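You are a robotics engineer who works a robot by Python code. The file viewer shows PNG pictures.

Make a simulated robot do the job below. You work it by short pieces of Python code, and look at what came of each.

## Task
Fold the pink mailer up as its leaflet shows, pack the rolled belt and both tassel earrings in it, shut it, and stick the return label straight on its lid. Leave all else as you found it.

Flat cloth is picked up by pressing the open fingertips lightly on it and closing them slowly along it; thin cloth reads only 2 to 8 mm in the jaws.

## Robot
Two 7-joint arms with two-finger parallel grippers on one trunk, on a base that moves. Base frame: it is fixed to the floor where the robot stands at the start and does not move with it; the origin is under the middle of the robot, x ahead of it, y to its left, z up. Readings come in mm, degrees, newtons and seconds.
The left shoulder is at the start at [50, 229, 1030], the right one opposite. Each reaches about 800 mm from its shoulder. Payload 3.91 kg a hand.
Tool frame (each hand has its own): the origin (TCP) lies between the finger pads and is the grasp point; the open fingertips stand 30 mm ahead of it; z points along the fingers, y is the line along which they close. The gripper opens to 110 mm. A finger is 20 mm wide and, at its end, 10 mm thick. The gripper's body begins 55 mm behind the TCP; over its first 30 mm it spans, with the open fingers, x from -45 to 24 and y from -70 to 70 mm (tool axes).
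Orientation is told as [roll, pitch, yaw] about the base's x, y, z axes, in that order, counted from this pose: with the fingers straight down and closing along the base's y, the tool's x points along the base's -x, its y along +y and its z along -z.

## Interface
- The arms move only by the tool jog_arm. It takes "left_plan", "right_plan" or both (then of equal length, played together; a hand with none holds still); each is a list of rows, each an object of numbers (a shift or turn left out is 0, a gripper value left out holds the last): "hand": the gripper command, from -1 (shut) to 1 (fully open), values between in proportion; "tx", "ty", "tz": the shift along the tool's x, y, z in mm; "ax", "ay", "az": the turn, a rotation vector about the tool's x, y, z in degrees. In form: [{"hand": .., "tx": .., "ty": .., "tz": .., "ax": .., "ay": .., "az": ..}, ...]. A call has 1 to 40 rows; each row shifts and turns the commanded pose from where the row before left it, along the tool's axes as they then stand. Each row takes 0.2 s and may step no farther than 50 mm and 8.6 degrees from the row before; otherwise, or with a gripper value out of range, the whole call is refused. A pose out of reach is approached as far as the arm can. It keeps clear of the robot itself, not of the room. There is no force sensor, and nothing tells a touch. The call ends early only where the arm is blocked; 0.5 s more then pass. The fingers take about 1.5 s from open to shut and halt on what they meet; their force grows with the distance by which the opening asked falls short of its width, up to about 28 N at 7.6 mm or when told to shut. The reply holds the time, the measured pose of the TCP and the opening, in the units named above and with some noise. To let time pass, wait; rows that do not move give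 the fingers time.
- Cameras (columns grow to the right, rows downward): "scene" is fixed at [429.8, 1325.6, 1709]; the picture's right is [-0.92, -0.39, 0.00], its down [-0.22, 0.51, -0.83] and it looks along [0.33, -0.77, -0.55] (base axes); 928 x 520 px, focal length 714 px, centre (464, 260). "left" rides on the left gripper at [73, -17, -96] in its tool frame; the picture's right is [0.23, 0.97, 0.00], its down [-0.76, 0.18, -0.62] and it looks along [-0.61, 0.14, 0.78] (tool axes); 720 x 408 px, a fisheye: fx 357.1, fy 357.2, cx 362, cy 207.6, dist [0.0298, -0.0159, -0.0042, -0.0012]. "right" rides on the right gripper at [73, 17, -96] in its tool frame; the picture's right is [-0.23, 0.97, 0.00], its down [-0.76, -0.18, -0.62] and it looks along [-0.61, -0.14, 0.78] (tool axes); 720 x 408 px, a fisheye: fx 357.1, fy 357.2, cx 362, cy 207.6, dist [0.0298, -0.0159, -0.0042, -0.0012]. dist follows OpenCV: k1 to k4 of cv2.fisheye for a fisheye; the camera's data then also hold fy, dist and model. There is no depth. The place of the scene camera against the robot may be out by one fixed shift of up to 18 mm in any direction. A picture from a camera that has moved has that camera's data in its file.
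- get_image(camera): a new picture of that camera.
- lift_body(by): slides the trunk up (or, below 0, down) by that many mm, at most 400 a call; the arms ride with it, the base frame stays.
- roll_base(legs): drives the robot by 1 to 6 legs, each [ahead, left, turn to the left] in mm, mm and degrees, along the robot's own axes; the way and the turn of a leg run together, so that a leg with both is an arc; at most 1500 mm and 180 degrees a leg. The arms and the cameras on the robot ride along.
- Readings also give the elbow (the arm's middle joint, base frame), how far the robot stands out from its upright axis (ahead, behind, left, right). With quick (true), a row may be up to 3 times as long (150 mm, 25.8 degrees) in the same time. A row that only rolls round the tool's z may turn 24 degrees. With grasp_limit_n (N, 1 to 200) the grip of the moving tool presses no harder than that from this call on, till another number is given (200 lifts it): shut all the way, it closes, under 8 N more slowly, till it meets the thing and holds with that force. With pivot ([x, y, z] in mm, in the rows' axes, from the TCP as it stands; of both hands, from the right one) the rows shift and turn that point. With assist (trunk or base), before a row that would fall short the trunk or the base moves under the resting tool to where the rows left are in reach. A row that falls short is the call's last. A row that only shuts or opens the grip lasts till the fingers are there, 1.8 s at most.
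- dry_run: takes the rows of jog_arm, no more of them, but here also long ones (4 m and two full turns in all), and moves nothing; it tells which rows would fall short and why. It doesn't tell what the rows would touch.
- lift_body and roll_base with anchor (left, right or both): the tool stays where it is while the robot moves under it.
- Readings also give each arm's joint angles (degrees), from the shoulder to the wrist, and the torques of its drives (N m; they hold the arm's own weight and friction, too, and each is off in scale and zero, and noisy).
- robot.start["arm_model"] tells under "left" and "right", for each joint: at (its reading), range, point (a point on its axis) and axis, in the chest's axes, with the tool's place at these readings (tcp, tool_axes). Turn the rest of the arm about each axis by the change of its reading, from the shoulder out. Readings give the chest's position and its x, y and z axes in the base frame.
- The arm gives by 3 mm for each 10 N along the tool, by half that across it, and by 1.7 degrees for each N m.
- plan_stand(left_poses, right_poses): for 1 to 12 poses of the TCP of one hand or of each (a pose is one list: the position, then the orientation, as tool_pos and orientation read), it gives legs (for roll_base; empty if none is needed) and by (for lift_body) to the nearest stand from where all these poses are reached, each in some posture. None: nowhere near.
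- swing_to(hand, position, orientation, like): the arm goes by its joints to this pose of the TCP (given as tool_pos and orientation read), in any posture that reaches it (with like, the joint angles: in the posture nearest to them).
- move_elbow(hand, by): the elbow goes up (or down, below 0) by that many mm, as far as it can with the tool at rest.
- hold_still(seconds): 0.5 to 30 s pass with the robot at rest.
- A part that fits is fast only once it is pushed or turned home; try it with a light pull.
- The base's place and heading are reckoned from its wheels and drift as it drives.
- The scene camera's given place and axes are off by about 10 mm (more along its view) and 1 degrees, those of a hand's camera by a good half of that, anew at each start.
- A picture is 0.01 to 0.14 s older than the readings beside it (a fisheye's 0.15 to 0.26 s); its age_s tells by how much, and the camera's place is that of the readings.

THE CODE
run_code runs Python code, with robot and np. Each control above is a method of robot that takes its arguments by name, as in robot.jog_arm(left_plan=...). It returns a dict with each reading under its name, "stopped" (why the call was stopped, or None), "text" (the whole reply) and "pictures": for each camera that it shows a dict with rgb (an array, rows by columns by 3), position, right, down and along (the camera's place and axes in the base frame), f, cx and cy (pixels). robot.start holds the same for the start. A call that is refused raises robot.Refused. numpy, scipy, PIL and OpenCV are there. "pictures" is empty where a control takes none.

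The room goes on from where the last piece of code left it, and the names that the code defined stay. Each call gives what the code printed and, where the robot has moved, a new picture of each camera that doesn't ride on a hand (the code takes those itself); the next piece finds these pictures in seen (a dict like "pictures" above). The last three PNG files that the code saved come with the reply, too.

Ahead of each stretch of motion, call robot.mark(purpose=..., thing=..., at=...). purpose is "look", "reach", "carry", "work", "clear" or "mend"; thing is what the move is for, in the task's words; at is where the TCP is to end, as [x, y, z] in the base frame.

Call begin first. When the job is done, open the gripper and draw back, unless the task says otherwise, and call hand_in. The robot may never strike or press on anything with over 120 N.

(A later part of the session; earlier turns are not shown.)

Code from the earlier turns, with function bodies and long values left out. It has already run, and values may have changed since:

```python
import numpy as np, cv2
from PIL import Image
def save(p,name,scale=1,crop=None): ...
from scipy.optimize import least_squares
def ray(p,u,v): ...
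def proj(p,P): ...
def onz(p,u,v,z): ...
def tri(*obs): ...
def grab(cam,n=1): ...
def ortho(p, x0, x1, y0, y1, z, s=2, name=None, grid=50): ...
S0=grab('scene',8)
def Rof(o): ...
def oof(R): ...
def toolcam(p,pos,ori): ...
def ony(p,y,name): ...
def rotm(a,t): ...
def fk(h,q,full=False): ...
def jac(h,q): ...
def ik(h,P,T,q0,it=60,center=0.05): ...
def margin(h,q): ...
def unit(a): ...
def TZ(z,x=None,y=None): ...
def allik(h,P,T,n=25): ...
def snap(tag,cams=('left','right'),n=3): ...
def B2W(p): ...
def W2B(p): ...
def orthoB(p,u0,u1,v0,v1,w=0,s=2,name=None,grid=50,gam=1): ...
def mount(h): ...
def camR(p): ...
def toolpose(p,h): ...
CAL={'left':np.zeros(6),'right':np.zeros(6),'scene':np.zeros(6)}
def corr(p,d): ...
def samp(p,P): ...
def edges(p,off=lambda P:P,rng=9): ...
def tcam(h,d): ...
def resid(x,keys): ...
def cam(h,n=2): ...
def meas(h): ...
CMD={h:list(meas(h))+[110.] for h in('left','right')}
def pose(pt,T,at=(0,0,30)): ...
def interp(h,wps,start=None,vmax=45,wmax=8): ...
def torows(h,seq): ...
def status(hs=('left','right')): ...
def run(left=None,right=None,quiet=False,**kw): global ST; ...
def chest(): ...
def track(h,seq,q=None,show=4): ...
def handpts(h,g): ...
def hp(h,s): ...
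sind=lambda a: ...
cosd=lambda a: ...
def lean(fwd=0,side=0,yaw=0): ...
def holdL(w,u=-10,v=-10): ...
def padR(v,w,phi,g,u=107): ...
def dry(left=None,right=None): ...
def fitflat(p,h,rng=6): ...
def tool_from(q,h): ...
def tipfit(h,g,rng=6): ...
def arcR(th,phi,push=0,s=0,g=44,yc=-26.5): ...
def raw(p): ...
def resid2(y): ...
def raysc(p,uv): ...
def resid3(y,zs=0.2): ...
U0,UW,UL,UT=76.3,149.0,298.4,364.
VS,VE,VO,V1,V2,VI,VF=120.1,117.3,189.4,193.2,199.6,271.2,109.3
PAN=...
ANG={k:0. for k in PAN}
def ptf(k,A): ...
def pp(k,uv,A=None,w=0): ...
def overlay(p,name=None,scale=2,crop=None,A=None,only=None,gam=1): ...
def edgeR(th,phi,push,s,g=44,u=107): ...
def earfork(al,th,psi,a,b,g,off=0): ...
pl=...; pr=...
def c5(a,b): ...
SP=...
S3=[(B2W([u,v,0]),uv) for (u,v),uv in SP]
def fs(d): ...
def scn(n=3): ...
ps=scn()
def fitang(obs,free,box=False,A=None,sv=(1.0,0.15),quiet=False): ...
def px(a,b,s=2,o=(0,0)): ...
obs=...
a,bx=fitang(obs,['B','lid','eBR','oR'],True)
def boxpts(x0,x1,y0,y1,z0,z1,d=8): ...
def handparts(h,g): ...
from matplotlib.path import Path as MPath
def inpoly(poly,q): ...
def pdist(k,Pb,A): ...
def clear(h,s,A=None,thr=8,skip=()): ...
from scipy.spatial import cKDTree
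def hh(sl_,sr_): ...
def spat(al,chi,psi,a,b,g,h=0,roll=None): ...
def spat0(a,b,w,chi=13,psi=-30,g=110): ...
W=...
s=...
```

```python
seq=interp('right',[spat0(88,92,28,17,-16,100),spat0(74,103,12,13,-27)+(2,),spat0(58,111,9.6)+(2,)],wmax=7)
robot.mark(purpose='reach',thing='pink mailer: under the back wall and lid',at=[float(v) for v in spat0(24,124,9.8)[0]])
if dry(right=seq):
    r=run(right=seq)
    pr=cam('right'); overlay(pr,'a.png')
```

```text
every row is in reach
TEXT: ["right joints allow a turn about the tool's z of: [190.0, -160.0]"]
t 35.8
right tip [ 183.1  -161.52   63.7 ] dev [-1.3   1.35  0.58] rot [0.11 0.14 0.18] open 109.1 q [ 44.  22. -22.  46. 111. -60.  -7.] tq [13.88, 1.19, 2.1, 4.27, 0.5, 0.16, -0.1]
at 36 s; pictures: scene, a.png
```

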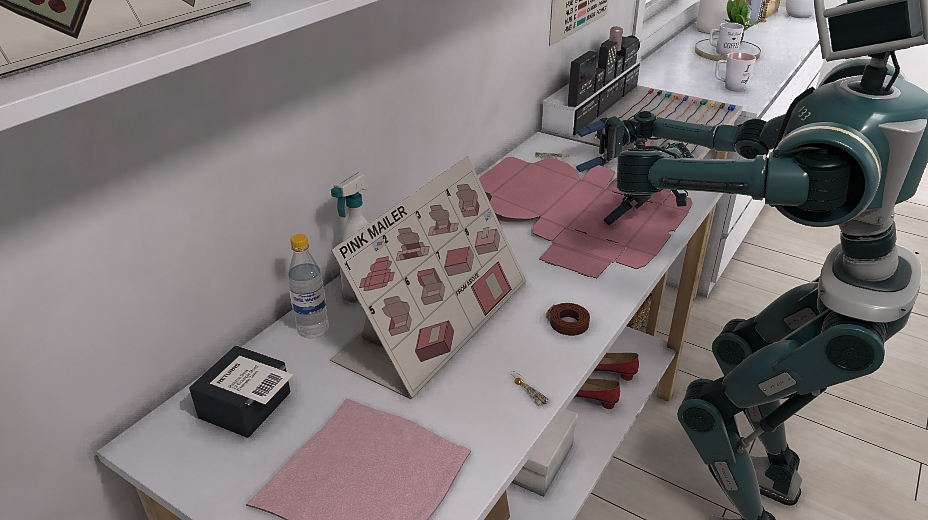

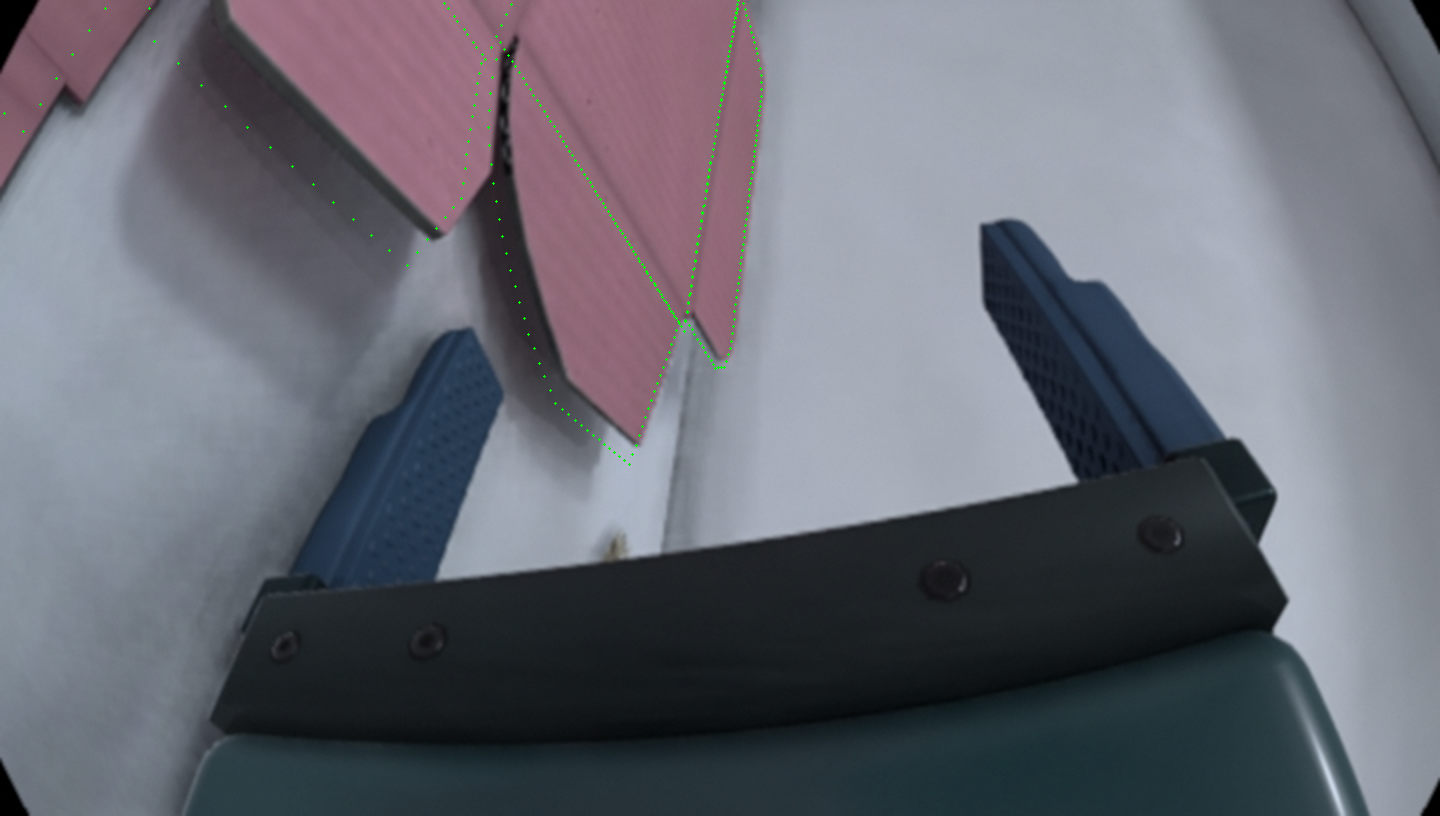

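```python
W=[(spat0(38,118,10),8),(spat0(20,123,10.5),8),(spat(16,9,-27,18,122,110),14),(spat(30,4,-22,18,118,110),26),(spat(45,0,-13,18,114,100),40),(spat(60,0,2,18,106,70),54),(spat(75,0,20,18,96,44),69),(spat(86,0,33,18,86,32),80)]
for s,al in W: print(al,clear('right',s,{'B':al,'lid':-2 if al<10 else (8 if al<81 else 0),'eBR':18 if al<85 else 0,'fR':0 if al<10 or al>81 else 10}),hh(CMD['left'],s))
seq=interp('right',[s for s,a in W],wmax=7.5); print(len(seq))
robot.mark(purpose='work',thing='pink mailer: fold up the back wall',at=[float(v) for v in seq[-1][0]])
if dry(right=seq):
    r=run(right=seq); status(['left'])
    pr=cam('right'); pl=cam('left'); ps=scn(); ANG.update(B=80,lid=8,fR=10)
    overlay(pr,'a.png'); overlay(pl,'b.png'); overlay(ps,'c.png',4,(470,40,740,290))
```

```text
8 f-/table 1, f-/fR 1, body/table 8 130
8 f-/table 1, f-/fR -1 119
14 f-/fR 5 116
26 f-/fR 2 128
40 f-/fR -1 133
54 f-/fR -1 109
69 f-/fR -1 97
80 f-/eBR 7, f-/fR -1 88
20
every row is in reach
TEXT: ["right joints allow a turn about the tool's z of: [240.0, -100.0]"]
t 40.2
right tip [  68.53 -133.47   84.83] dev [ 1.2   1.84 -1.09] rot [-0.04 -0.36  0.02] open 32.8 q [ 49.  27. -30.  63.  96. -90. -72.] tq [13.09, 1.87, 2.6, 4.03, 0.77, -0.4, -0.01]
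left tip [  2.29 -11.15   5.93] dev [ 2.16 -1.2   6.75] rot [ 0.02 -0.75  0.49] open 110.1 q [  82.   11. -108.  100.   41.  -78.  102.] tq [4.5, -0.12, 2.03, 1.1, 1.22, 0.68, 0.03]
at 40 s; pictures: scene, a.png, b.png, c.png
```

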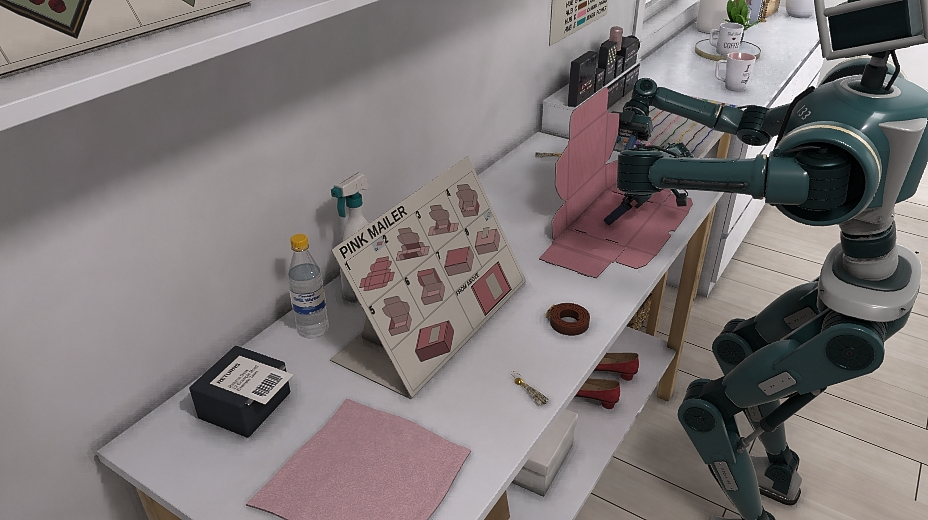

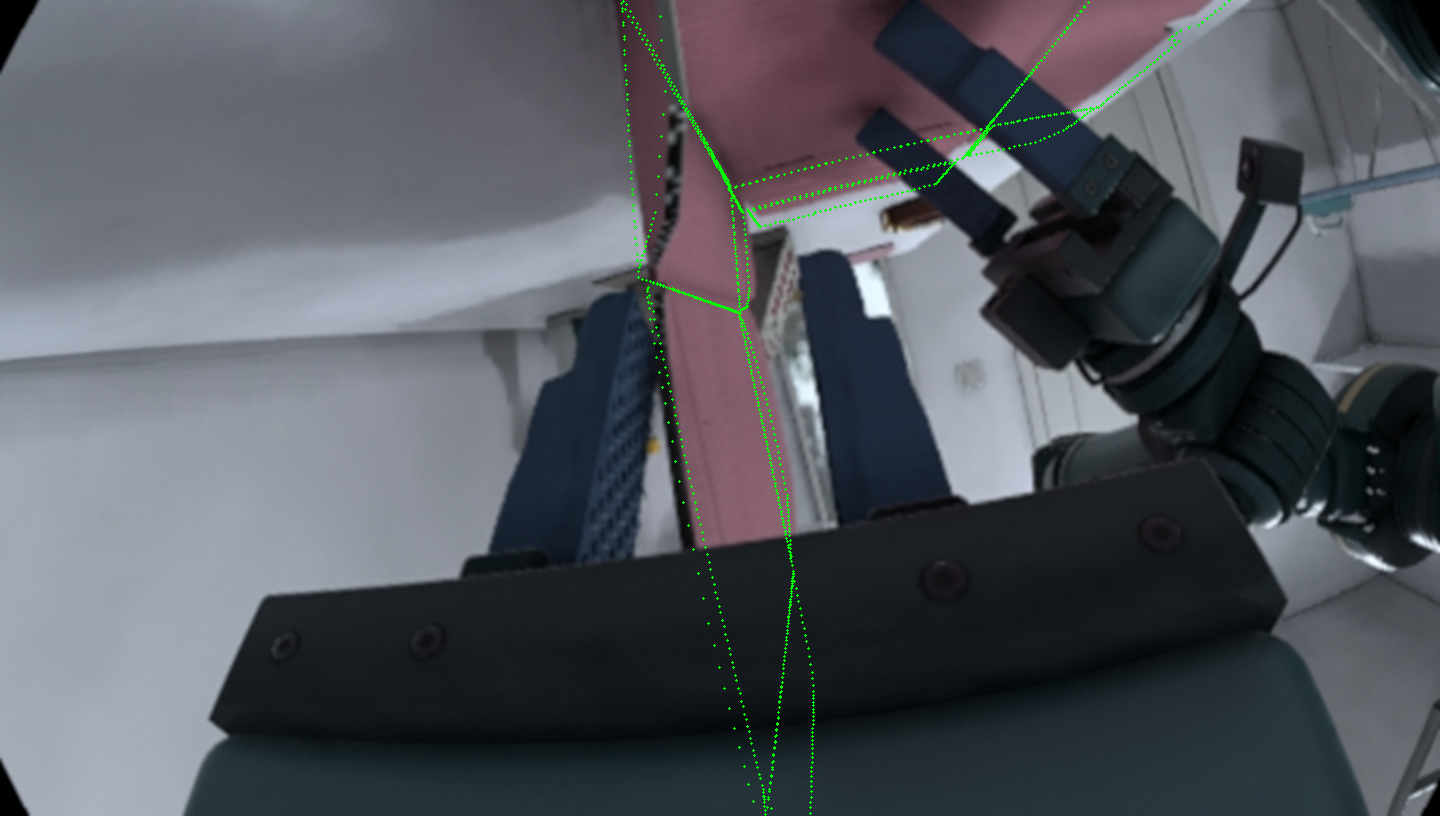

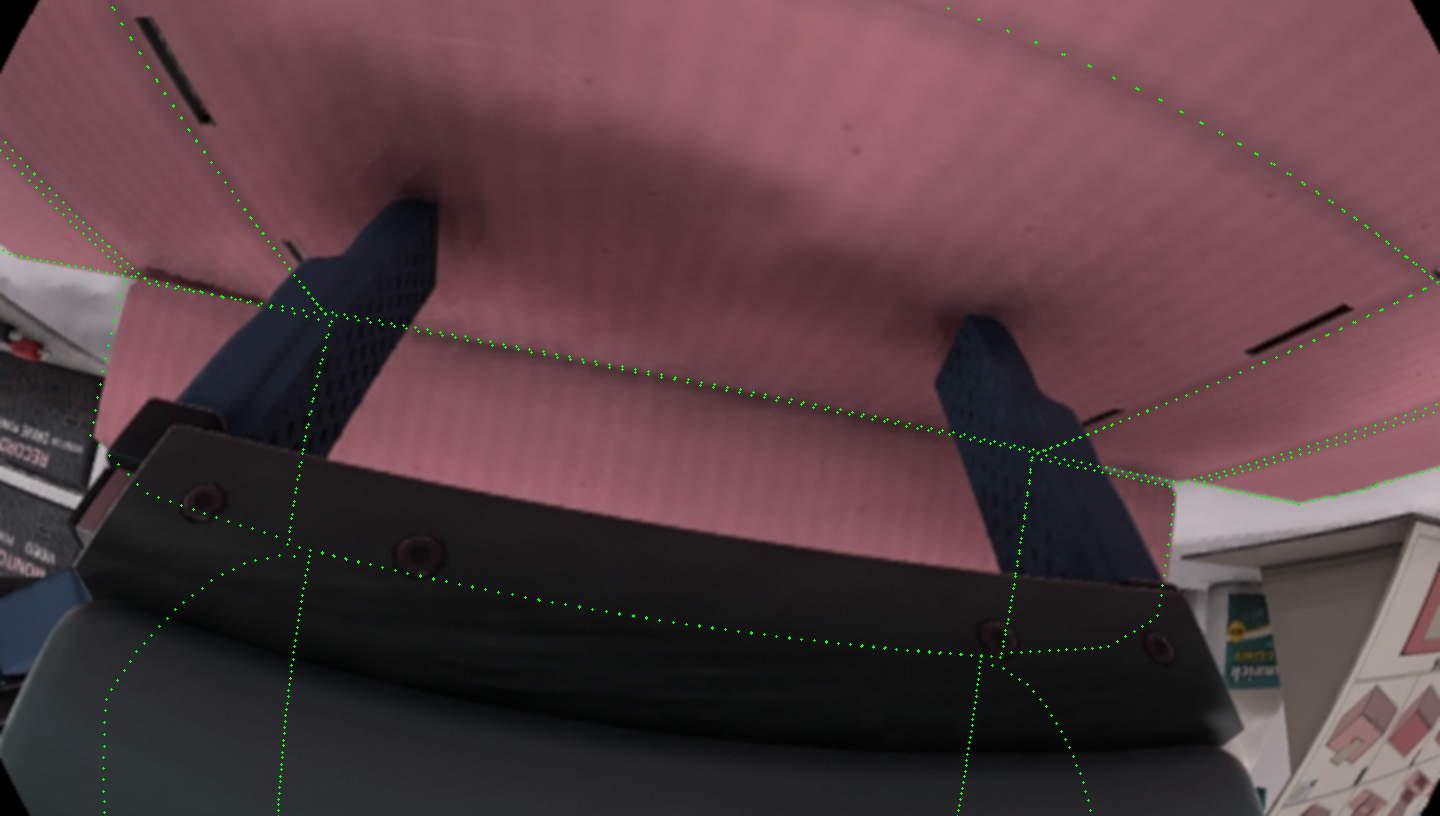

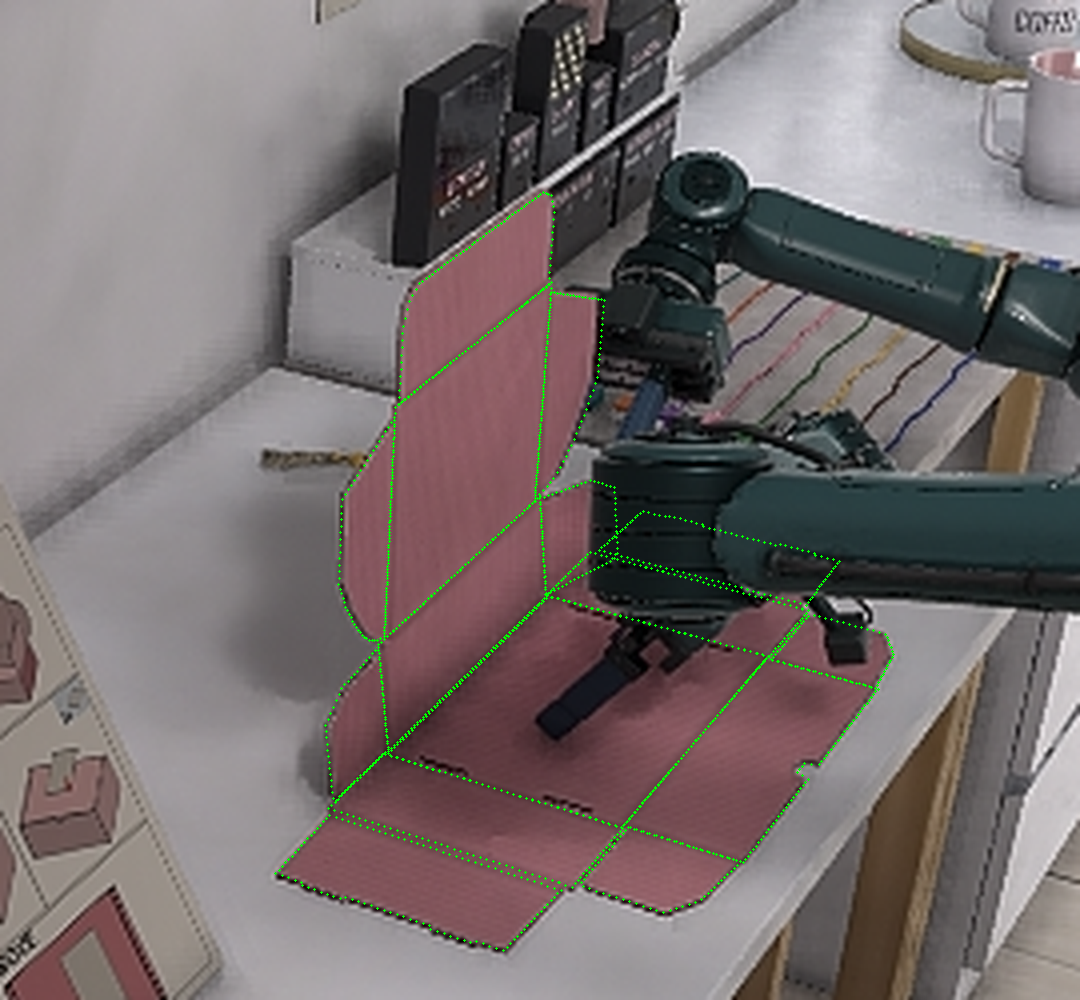

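```python
W=[(spat(85,0,35,17,74,32),80),(spat(86,0,35,16,60,30),82),(spat(87,0,36,15,46,24),83),(spat(88,0,36,15,46,13),85),(spat(90,0,36,15,46,3.5),88),(spat(98,-1,36,15,46,3.5),96),(spat(106,-2,36,15,46,3.5),104),(spat(112,-3,37,15,46,3.5),110),(spat(114,-3,37,15,46,3.5),112),(spat(114,-3,37,15,46,3.5),112),
   (spat(107,-1,36,15,46,7),105),(spat(99,0,36,15,46,16,-1),97),(spat(91,0,36,16,46,27,-4),90),(spat(88,0,36,17,46,34,-7),88)]
for s,al in W: print(al,clear('right',s,{'B':al,'lid':0,'eBR':18 if s[2]>20 else 0,'fR':0}),hh(CMD['left'],s))
seq=interp('right',[s for s,a in W],wmax=8.4); print(len(seq))
if dry(right=seq):
    r=run(right=seq); status(['left'])
    pr=cam('right'); pl=cam('left'); ps=scn(); ANG.update(B=88,lid=0,fR=0)
    overlay(pr,'a.png'); overlay(ps,'c.png',4,(470,40,740,290))
```

```text
80 f-/eBR 0, f-/fR 0, body/fR 8 87
82 f-/eBR -0, body/fR 5 80
83 f-/eBR -1, body/fR 5 76
85 f-/eBR 0, body/fR 4 84
88 f-/eBR -0, f+/eBR 3, body/fR 4 89
96 f-/eBR -0, f+/eBR 3, body/fR 4 83
104 f-/eBR -1, f+/eBR 3, body/fR 4 77
110 f-/eBR -1, f+/eBR 2, body/fR 3 72
112 f-/eBR -1, f+/eBR 2, body/fR 3 71
112 f-/eBR -1, f+/eBR 2, body/fR 3 71
105 f-/eBR -0, f+/eBR 7, body/fR 3 73
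97 f-/eBR -1, body/fR 4 73
90 f-/eBR 6, f+/eBR 4, body/fR 4 74
88 f+/eBR 7, body/fR 5 75
14
every row is in reach
TEXT: ["right joints allow a turn about the tool's z of: [250.0, -90.0]"]
t 43.3
right tip [  68.96 -132.4    43.49] dev [ 0.13  1.98 -1.79] rot [-0.26 -0.19  0.11] open 33.8 q [ 47.  26. -31.  61.  92. -87. -76.] tq [14.01, 1.96, 3.47, 4.83, 0.96, -0.06, 0.03]
left tip [  2.26 -11.14   5.86] dev [ 2.14 -1.2   6.7 ] rot [ 0.02 -0.72  0.49] open 110.1 q [  82.   11. -108.  100.   41.  -78.  102.] tq [4.22, -0.01, 1.78, 0.7, 1.11, 0.76, 0.0]
at 43 s; pictures: scene, a.png, c.png
```

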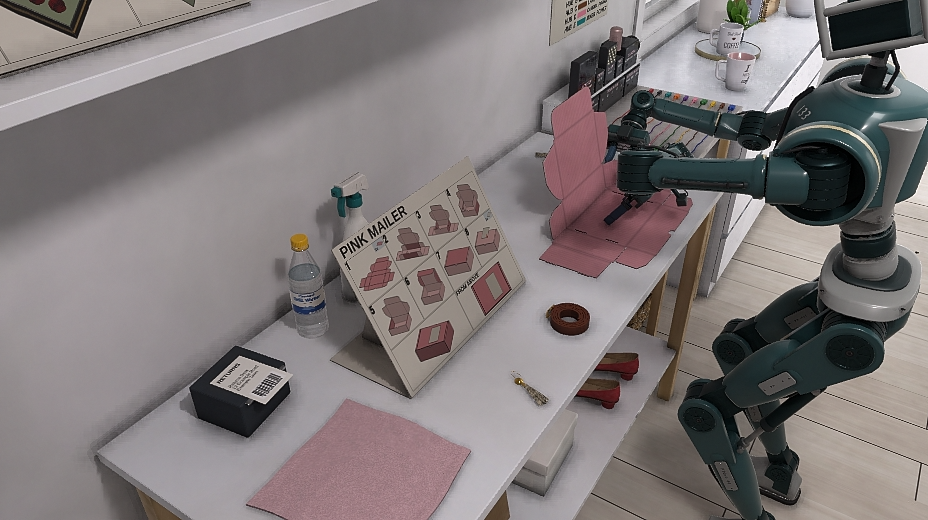

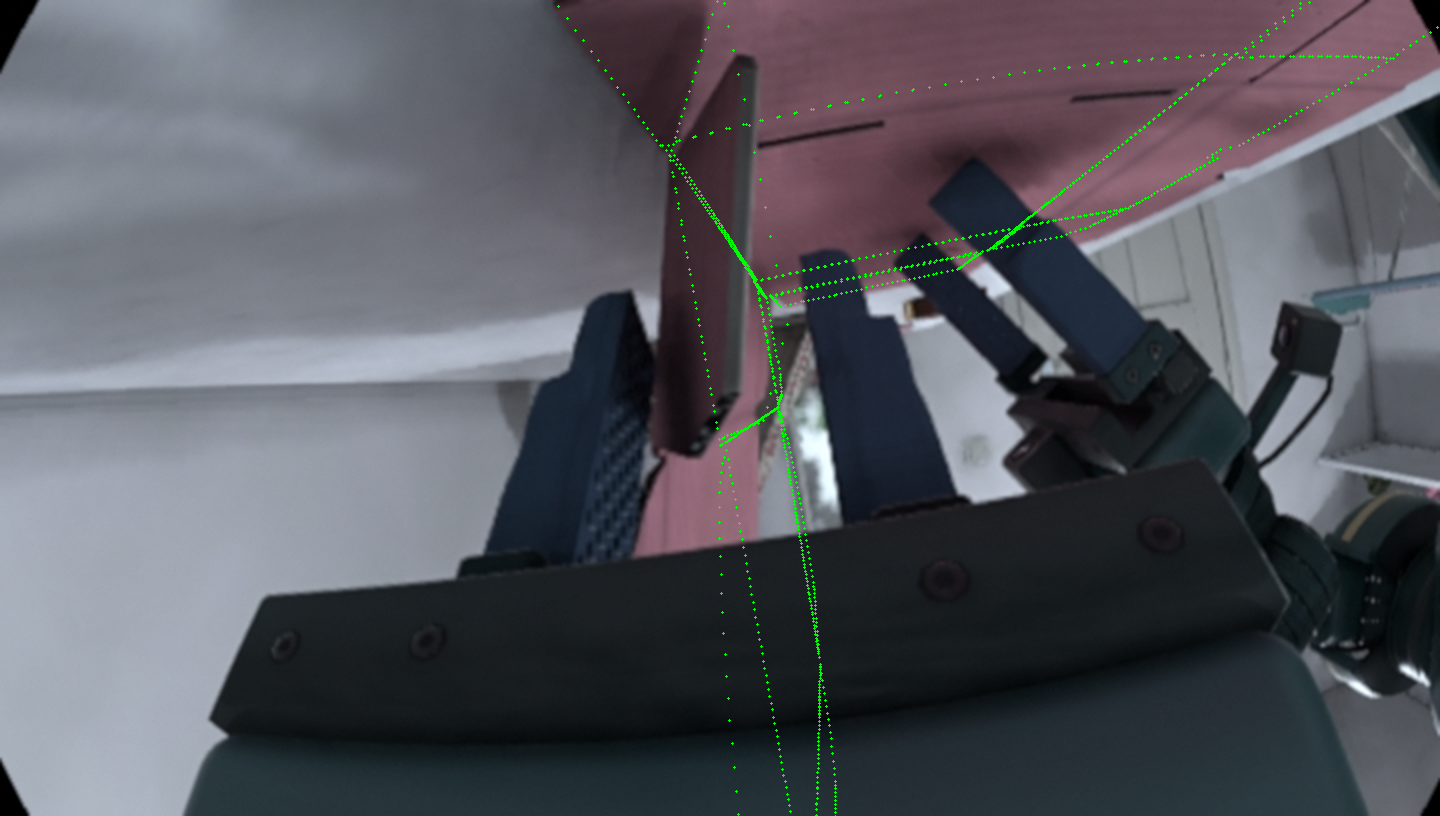

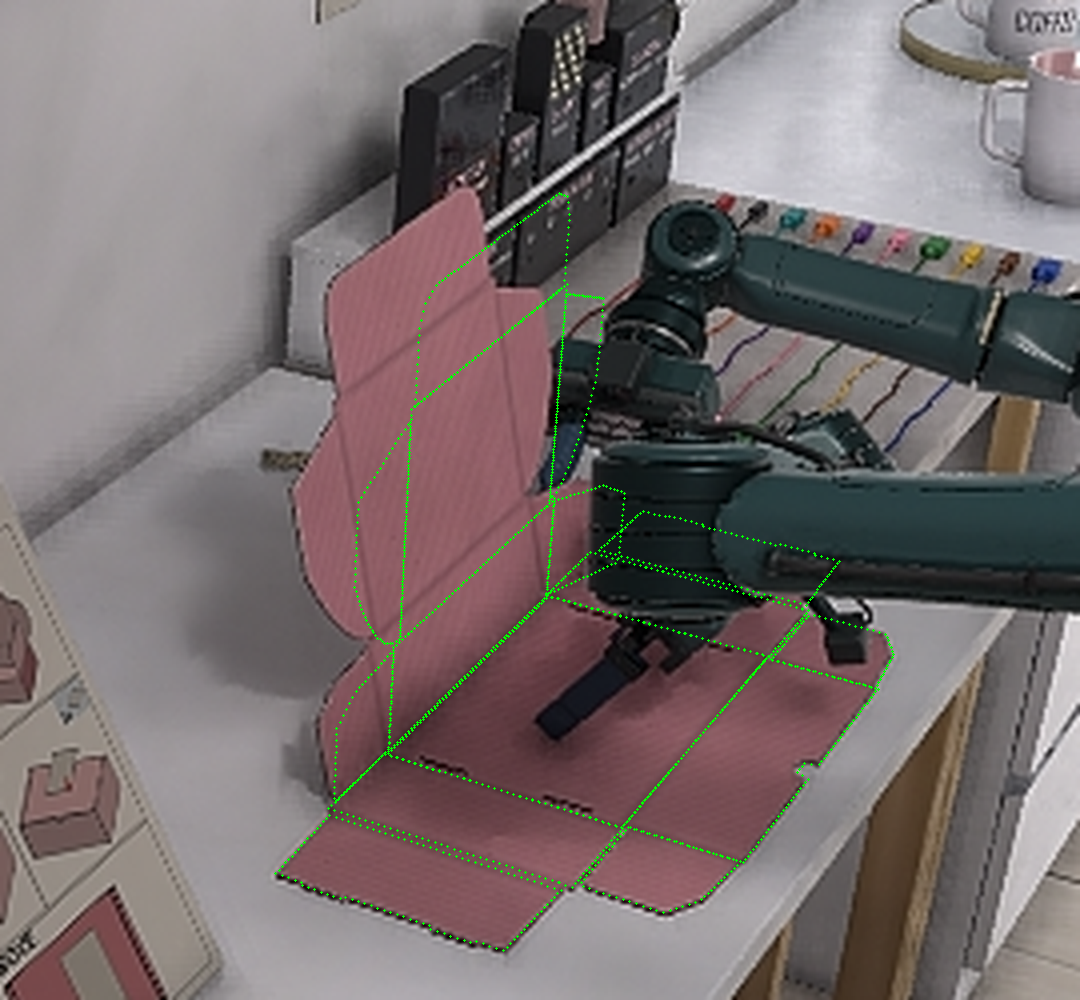

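```python
o4=(470,40)
obs=[(ps,'lid',(UL,VF),px(337,398,4,o4)),(ps,'lid',(UL,-VF),px(496,284,4,o4)),(ps,'B',(UW,VF),px(376,636,4,o4)),(ps,'B',(UW,-VF),px(534,493,4,o4)),(ps,'fL',(267,173.3),px(293,492,4,o4)),(ps,'fR',(267,-173.3),px(540,289,4,o4)),
 (pr,'B',(UW,-VF),px(664,458)),(pr,'B',(79,-VE),px(675,152)),(pr,'eBR',(82,-VO),px(755,62)),(pr,'eBR',(130,-VO),px(739,392))]
a,bx=fitang(obs,['B','lid','eBR','fR'],False,sv=(2.5,0.3)); ANG.update(a)
print(clear('right',CMD['right'],thr=10))
save(pr,'a.png',6,(270,110,440,260))
```

```text
{'B': (74.7, 0.5), 'lid': (0.2, 1.4), 'eBR': (21.1, 0.5), 'fR': (-3.1, 2.9)} box [-0.01  0.02 -0.  ] [0.3 0.3 0.1] 
res [-0.2  0.1  0.1 -2.1  0.7 -0.1 -0.9  1.2  0.1 -0.2  0.   0.5  0.2 -0.5
 -0.5  8.2  0.5 -0.7 -0.4  0.1]
f-/eBR -1
at 43 s; pictures: a.png
```

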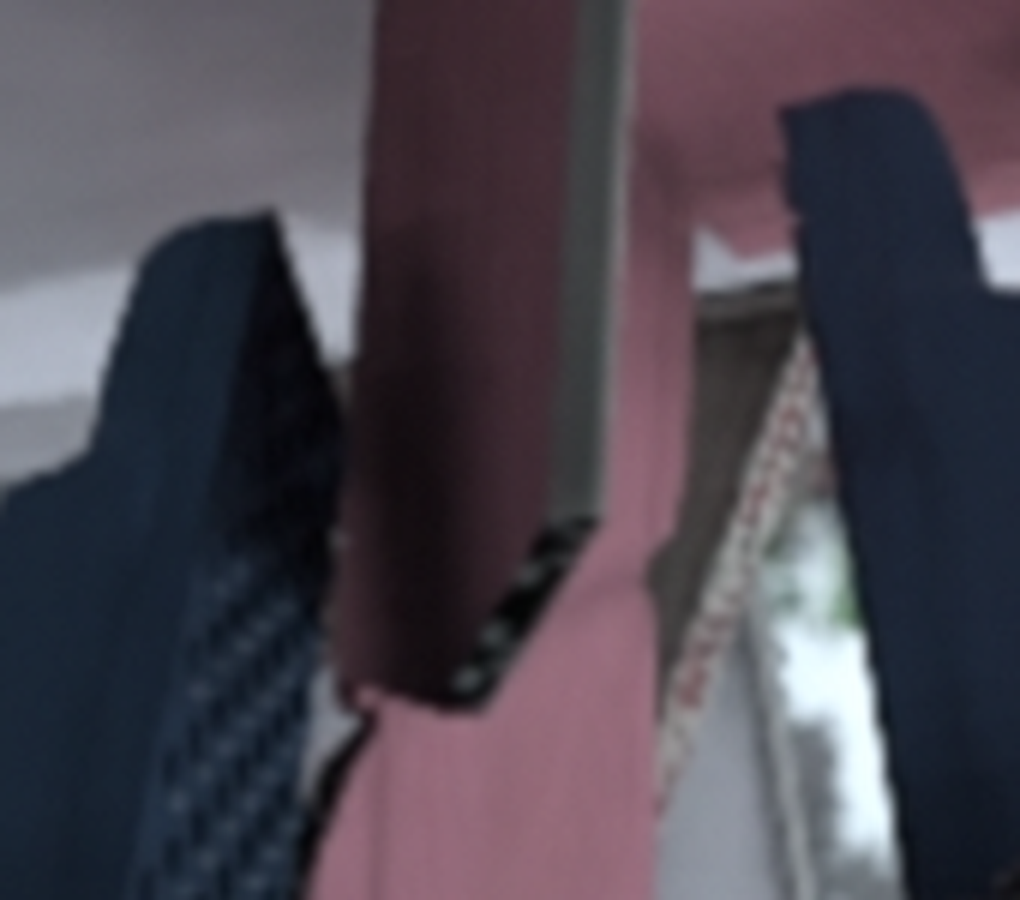

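```python
W=[(spat(86,0,36,15,46,20,-3),80),(spat(88,0,36,15,46,8),85),(spat(95,0,36,15,46,3),93),(spat(103,-2,37,15,46,3),101),(spat(111,-3,38,16,46,3),109),(spat(118,-4,40,17,46,3),116),(spat(124,-4,41,18,46,3),122),(spat(127,-4,42,18,46,3),125)]
for s,al in W: print(al,clear('right',s,{'B':al,'lid':0,'eBR':18 if s[2]>19 else -1,'fR':0}),hh(CMD['left'],s))
print(clear('left',CMD['left'],{'B':126,'lid':2},25))
seq=interp('right',[s for s,a in W],wmax=8.5); print(len(seq))
if dry(right=seq):
    r=run(right=seq); status(['left'])
    pr=cam('right'); pl=cam('left'); ps=scn(); ANG.update(B=123,lid=1,fR=0,eBR=0)
    overlay(pr,'a.png'); overlay(ps,'c.png',4,(470,40,740,290))
```

```text
80 f-/eBR 0, f+/eBR 4, body/fR 4 82
85 f-/eBR 1, body/fR 3 88
93 f-/eBR -0, f+/eBR 3, body/fR 4 86
101 f-/eBR -0, f+/eBR 3, body/fR 4 79
109 f-/eBR -0, f+/eBR 3, body/fR 3 74
116 f-/eBR -1, f+/eBR 2, body/fR 2 70
122 f-/eBR -1, f+/eBR 2, body/fR 2 67
125 f-/eBR -1, f+/eBR 2, body/fR 2 66
f-/table -5, f-/base -1, f+/table -5, f+/base -1, body/lid 6, wrist/lid 8, wrist/tuck 5
8
every row is in reach
TEXT: ["right joints allow a turn about the tool's z of: [300.0, -70.0]"]
t 45.6
right tip [  49.48 -132.96   35.68] dev [ 1.21  2.27 -0.12] rot [ 0.6  -0.45  0.01] open 4.4 q [ 27.  36. -26.  92.  83. -60. -95.] tq [9.27, 4.09, 3.48, 5.06, 0.53, -0.15, -0.05]
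left tip [  0.8  -11.03   5.72] dev [ 0.71 -0.96  6.57] rot [ 0.   -0.66  0.1 ] open 110.1 q [  82.   12. -108.  100.   41.  -78.  102.] tq [4.72, 0.54, 1.72, 0.77, 1.03, 0.74, 0.1]
at 46 s; pictures: scene, a.png, c.png
```

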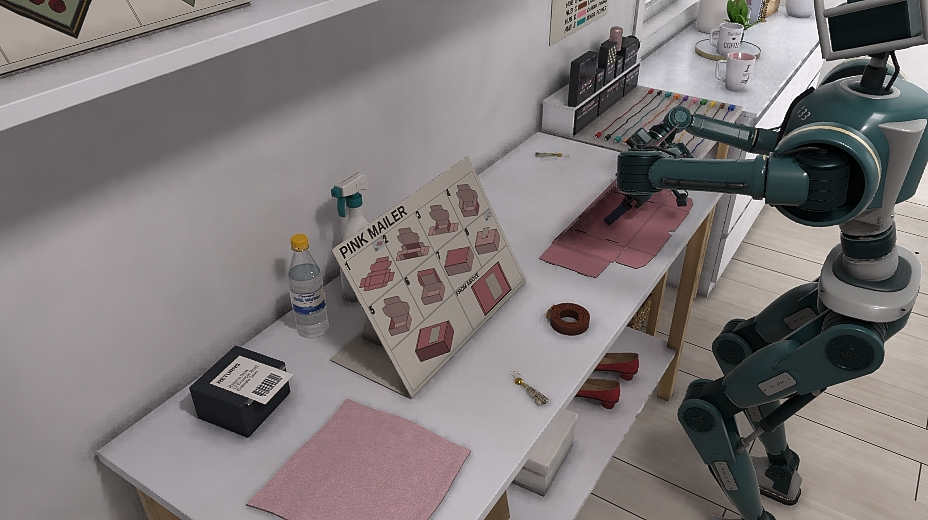

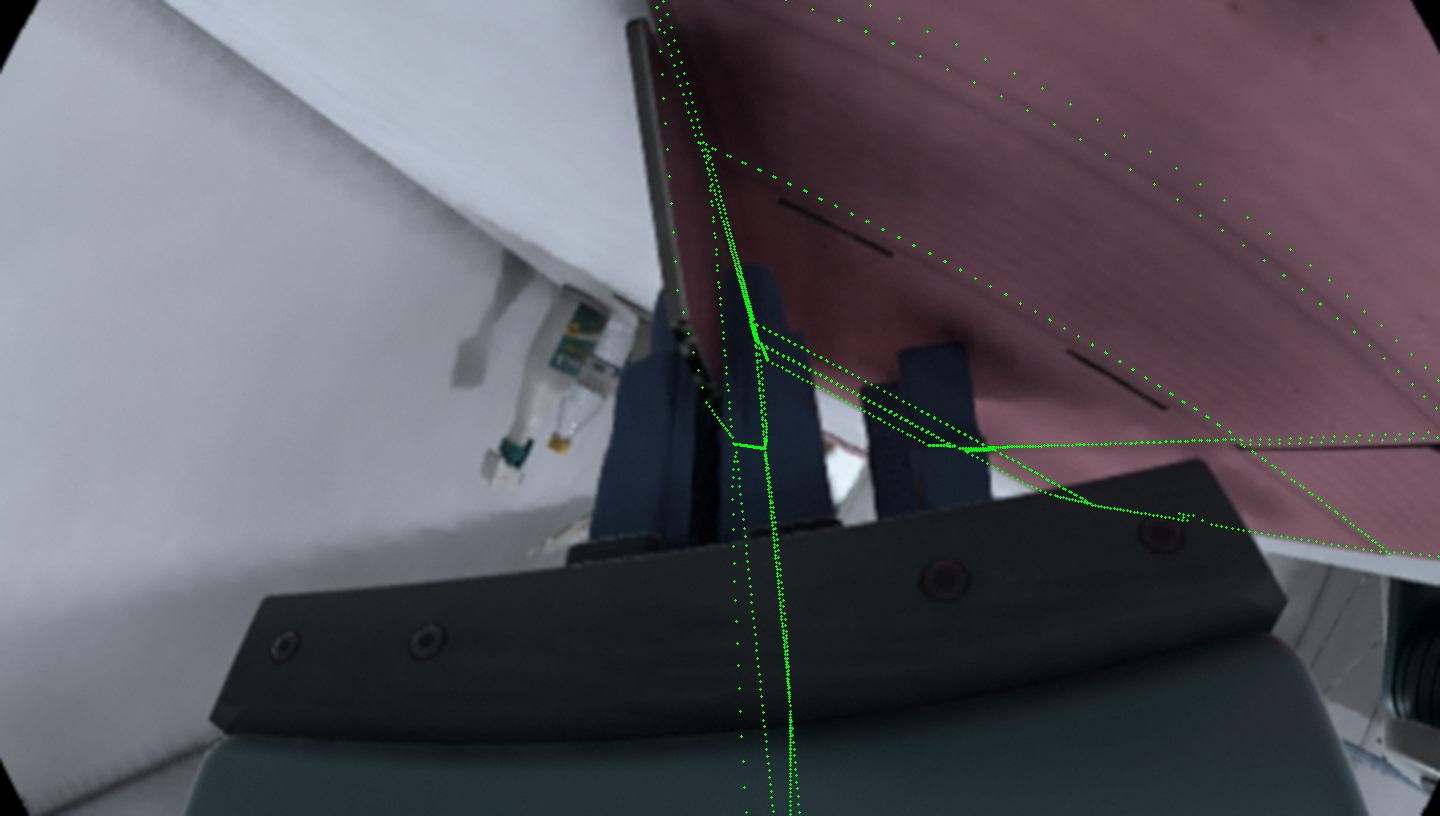

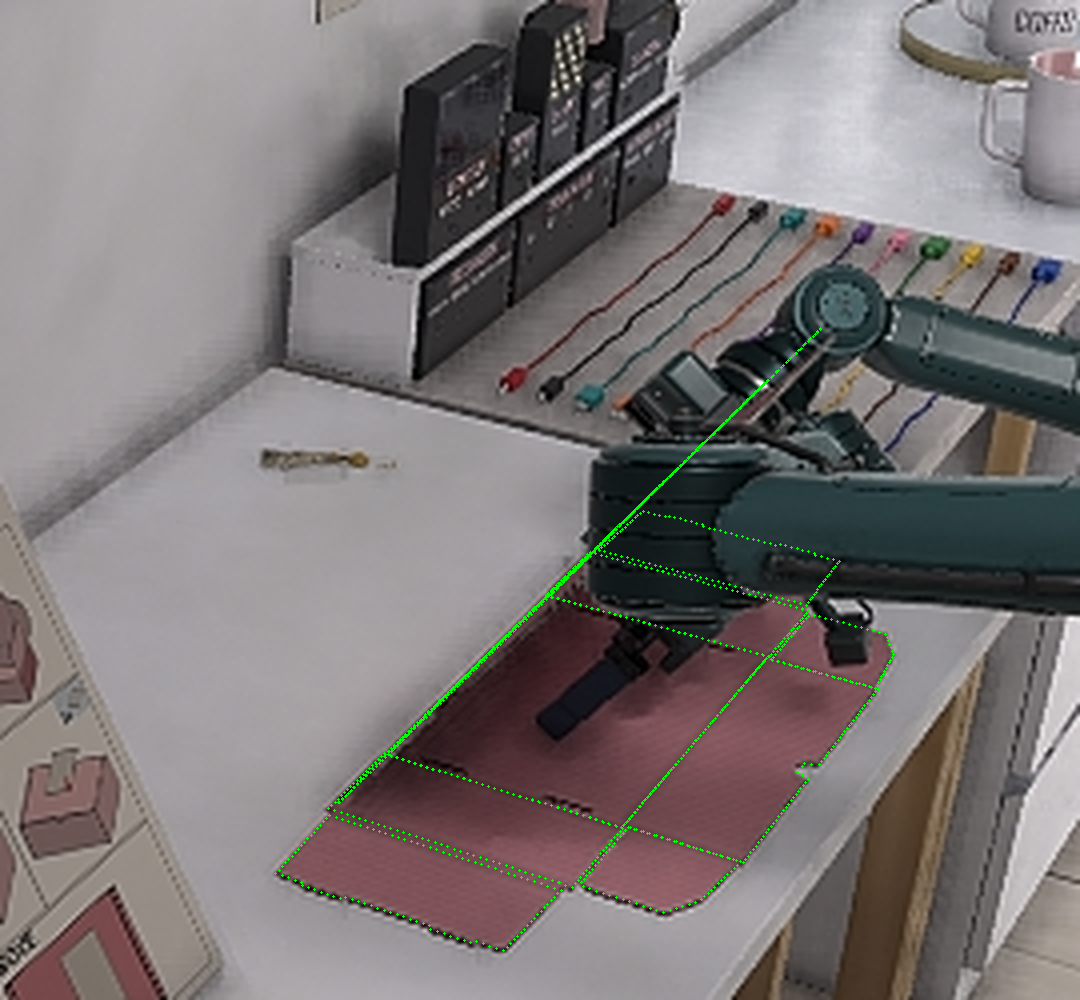

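```python
W=[(spat(121,-3,41,18,46,5),119),(spat(113,-1,39,17,46,10),111),(spat(105,0,37,17,46,18,-2),105),(spat(97,0,36,17,46,28,-5),95),(spat(90,0,36,19,46,38,-9),88)]
seq=interp('right',[s for s,a in W],wmax=8.5); print(len(seq))
r=run(right=seq)
pr=cam('right'); pl=cam('left'); ps=scn(); ANG.update(B=87,lid=0,fR=0,eBR=18)
overlay(pr,'a.png'); overlay(ps,'c.png',4,(470,40,740,290))
```

```text
6
TEXT: ["right joints allow a turn about the tool's z of: [250.0, -90.0]"]
t 47.4
right tip [  69.   -134.68   43.43] dev [ 1.73  1.67 -1.61] rot [-0.14 -0.05 -0.14] open 37.9 q [ 46.  28. -31.  63.  94. -85. -77.] tq [14.1, 2.19, 3.78, 4.44, 0.91, -0.08, -0.07]
at 47 s; pictures: scene, a.png, c.png
```

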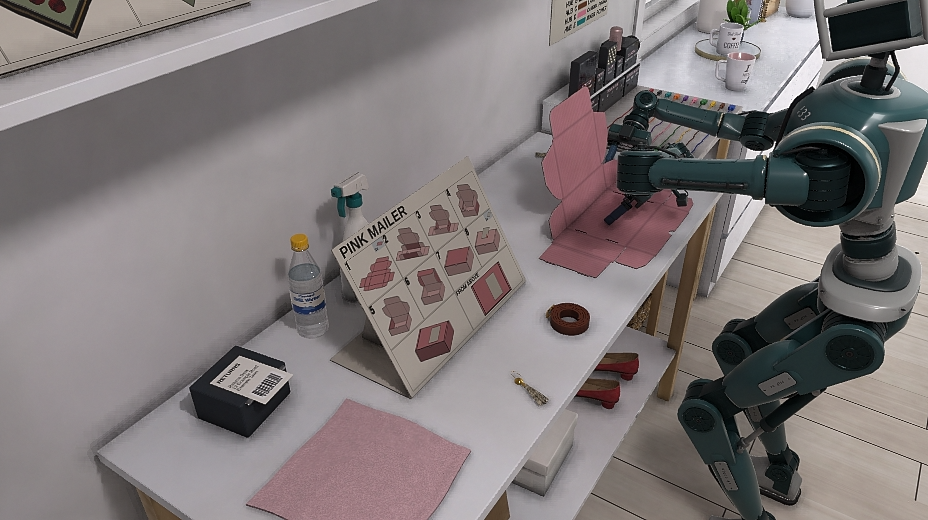

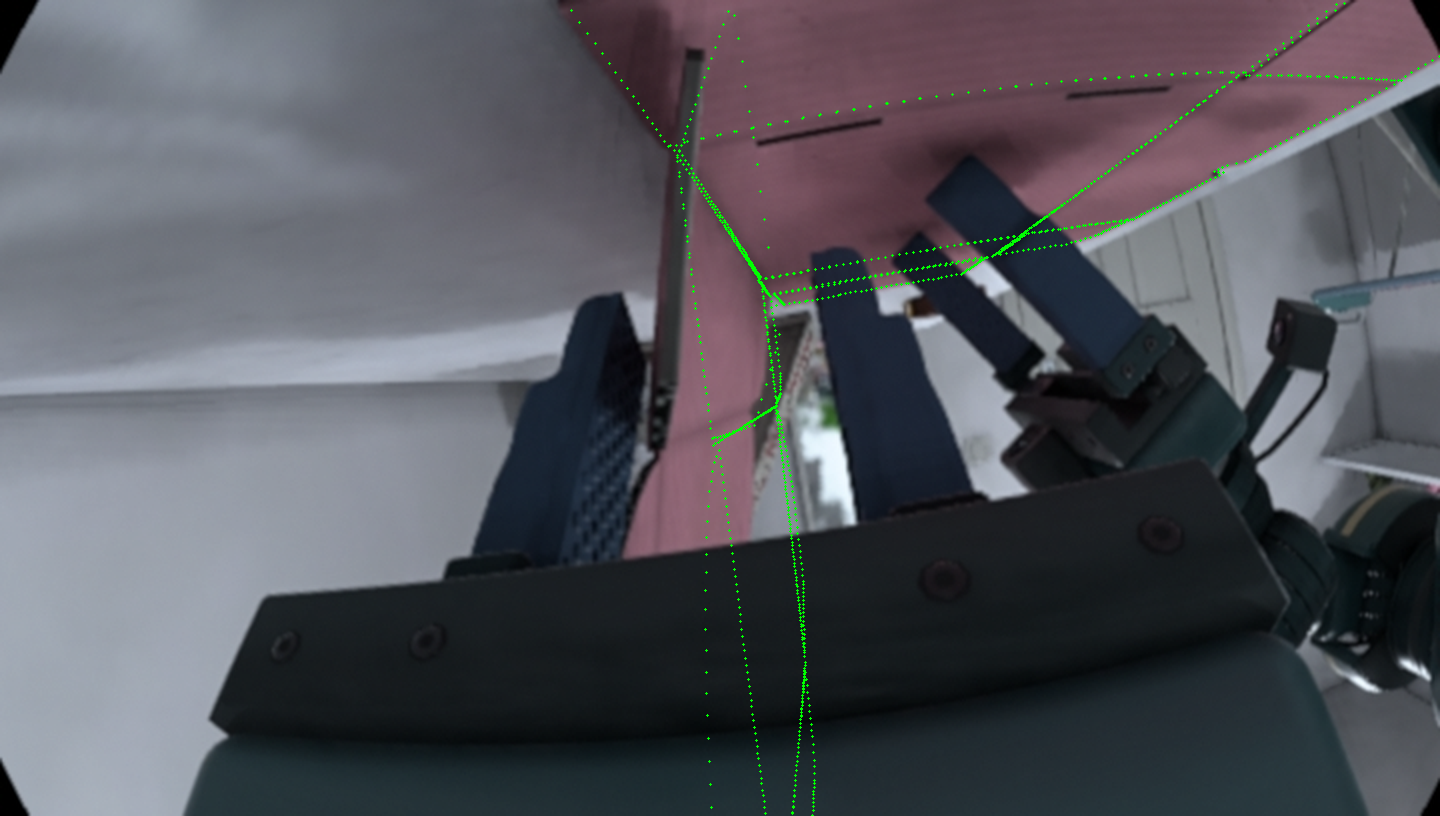

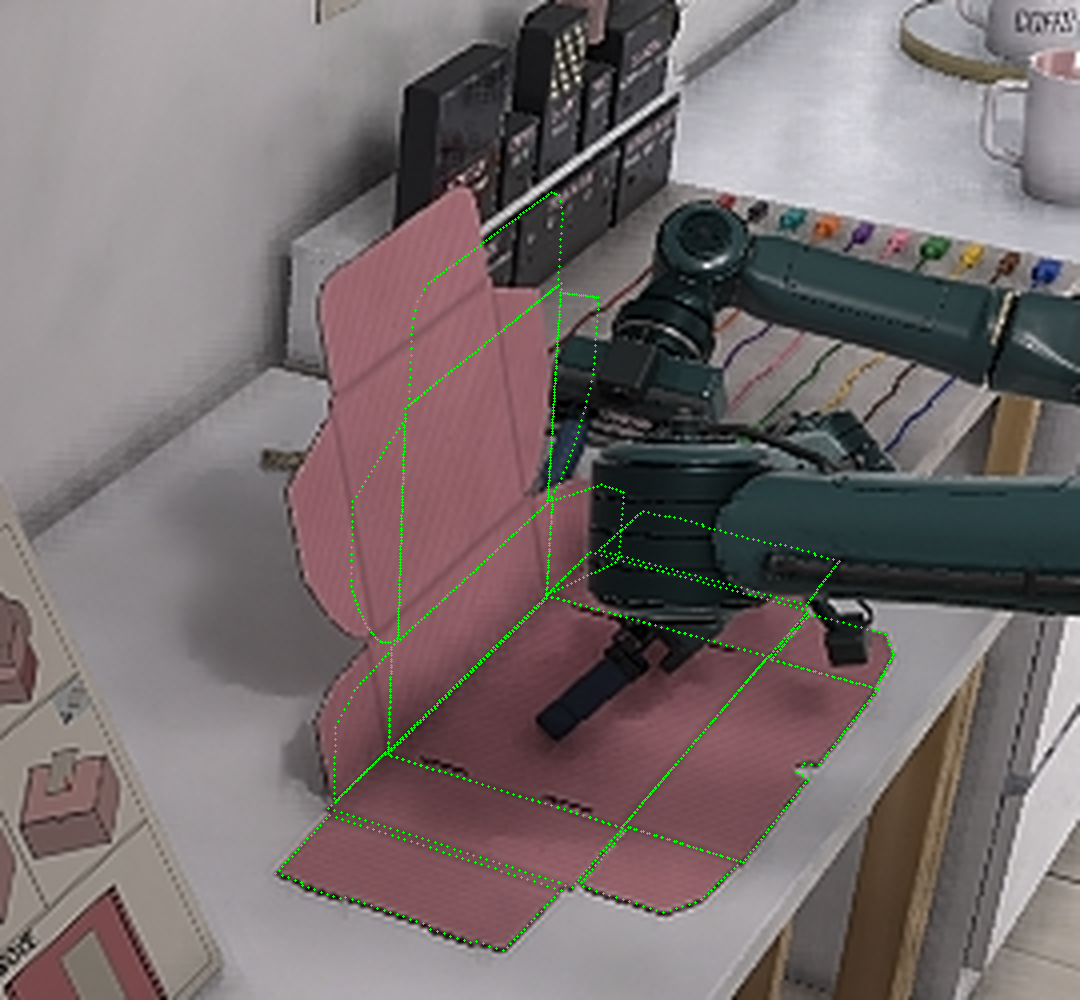

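```python
obs=[(ps,'lid',(UL,VF),px(331,398,4,o4)),(ps,'lid',(UL,-VF),px(490,284,4,o4)),(ps,'B',(UW,VF),px(375,636,4,o4)),(ps,'fL',(267,173.3),px(287,492,4,o4)),(ps,'fR',(267,-173.3),px(541,289,4,o4)),
 (pr,'B',(UW,-VF),px(658,455)),(pr,'eBR',(82,-VO),px(702,55)),(pr,'eBR',(130,-VO),px(676,388))]
a,bx=fitang(obs,['B','lid','eBR','fR'],False,sv=(2.5,0.3)); ANG.update(a)
print(clear('right',CMD['right'],thr=10))
p=cam('right',6)
im=Image.fromarray((255*(p['rgb']/255.)**0.6).astype(np.uint8)).crop((285,130,385,260)).resize((1000,1300),Image.BICUBIC); im.save('a.png')
```

```text
{'B': (75.7, 0.5), 'lid': (-1.3, 1.4), 'eBR': (15.5, 0.6), 'fR': (1.2, 3.0)} box [ 0.01 -0.01 -0.  ] [0.3 0.3 0.1] 
res [-0.2  0.3  0.  -1.8 -0.   0.1  0.2 -0.   0.   0.6  0.  -0.2  0.  -0.
 -0.   0.1]
f-/eBR -1
at 47 s; pictures: a.png
```

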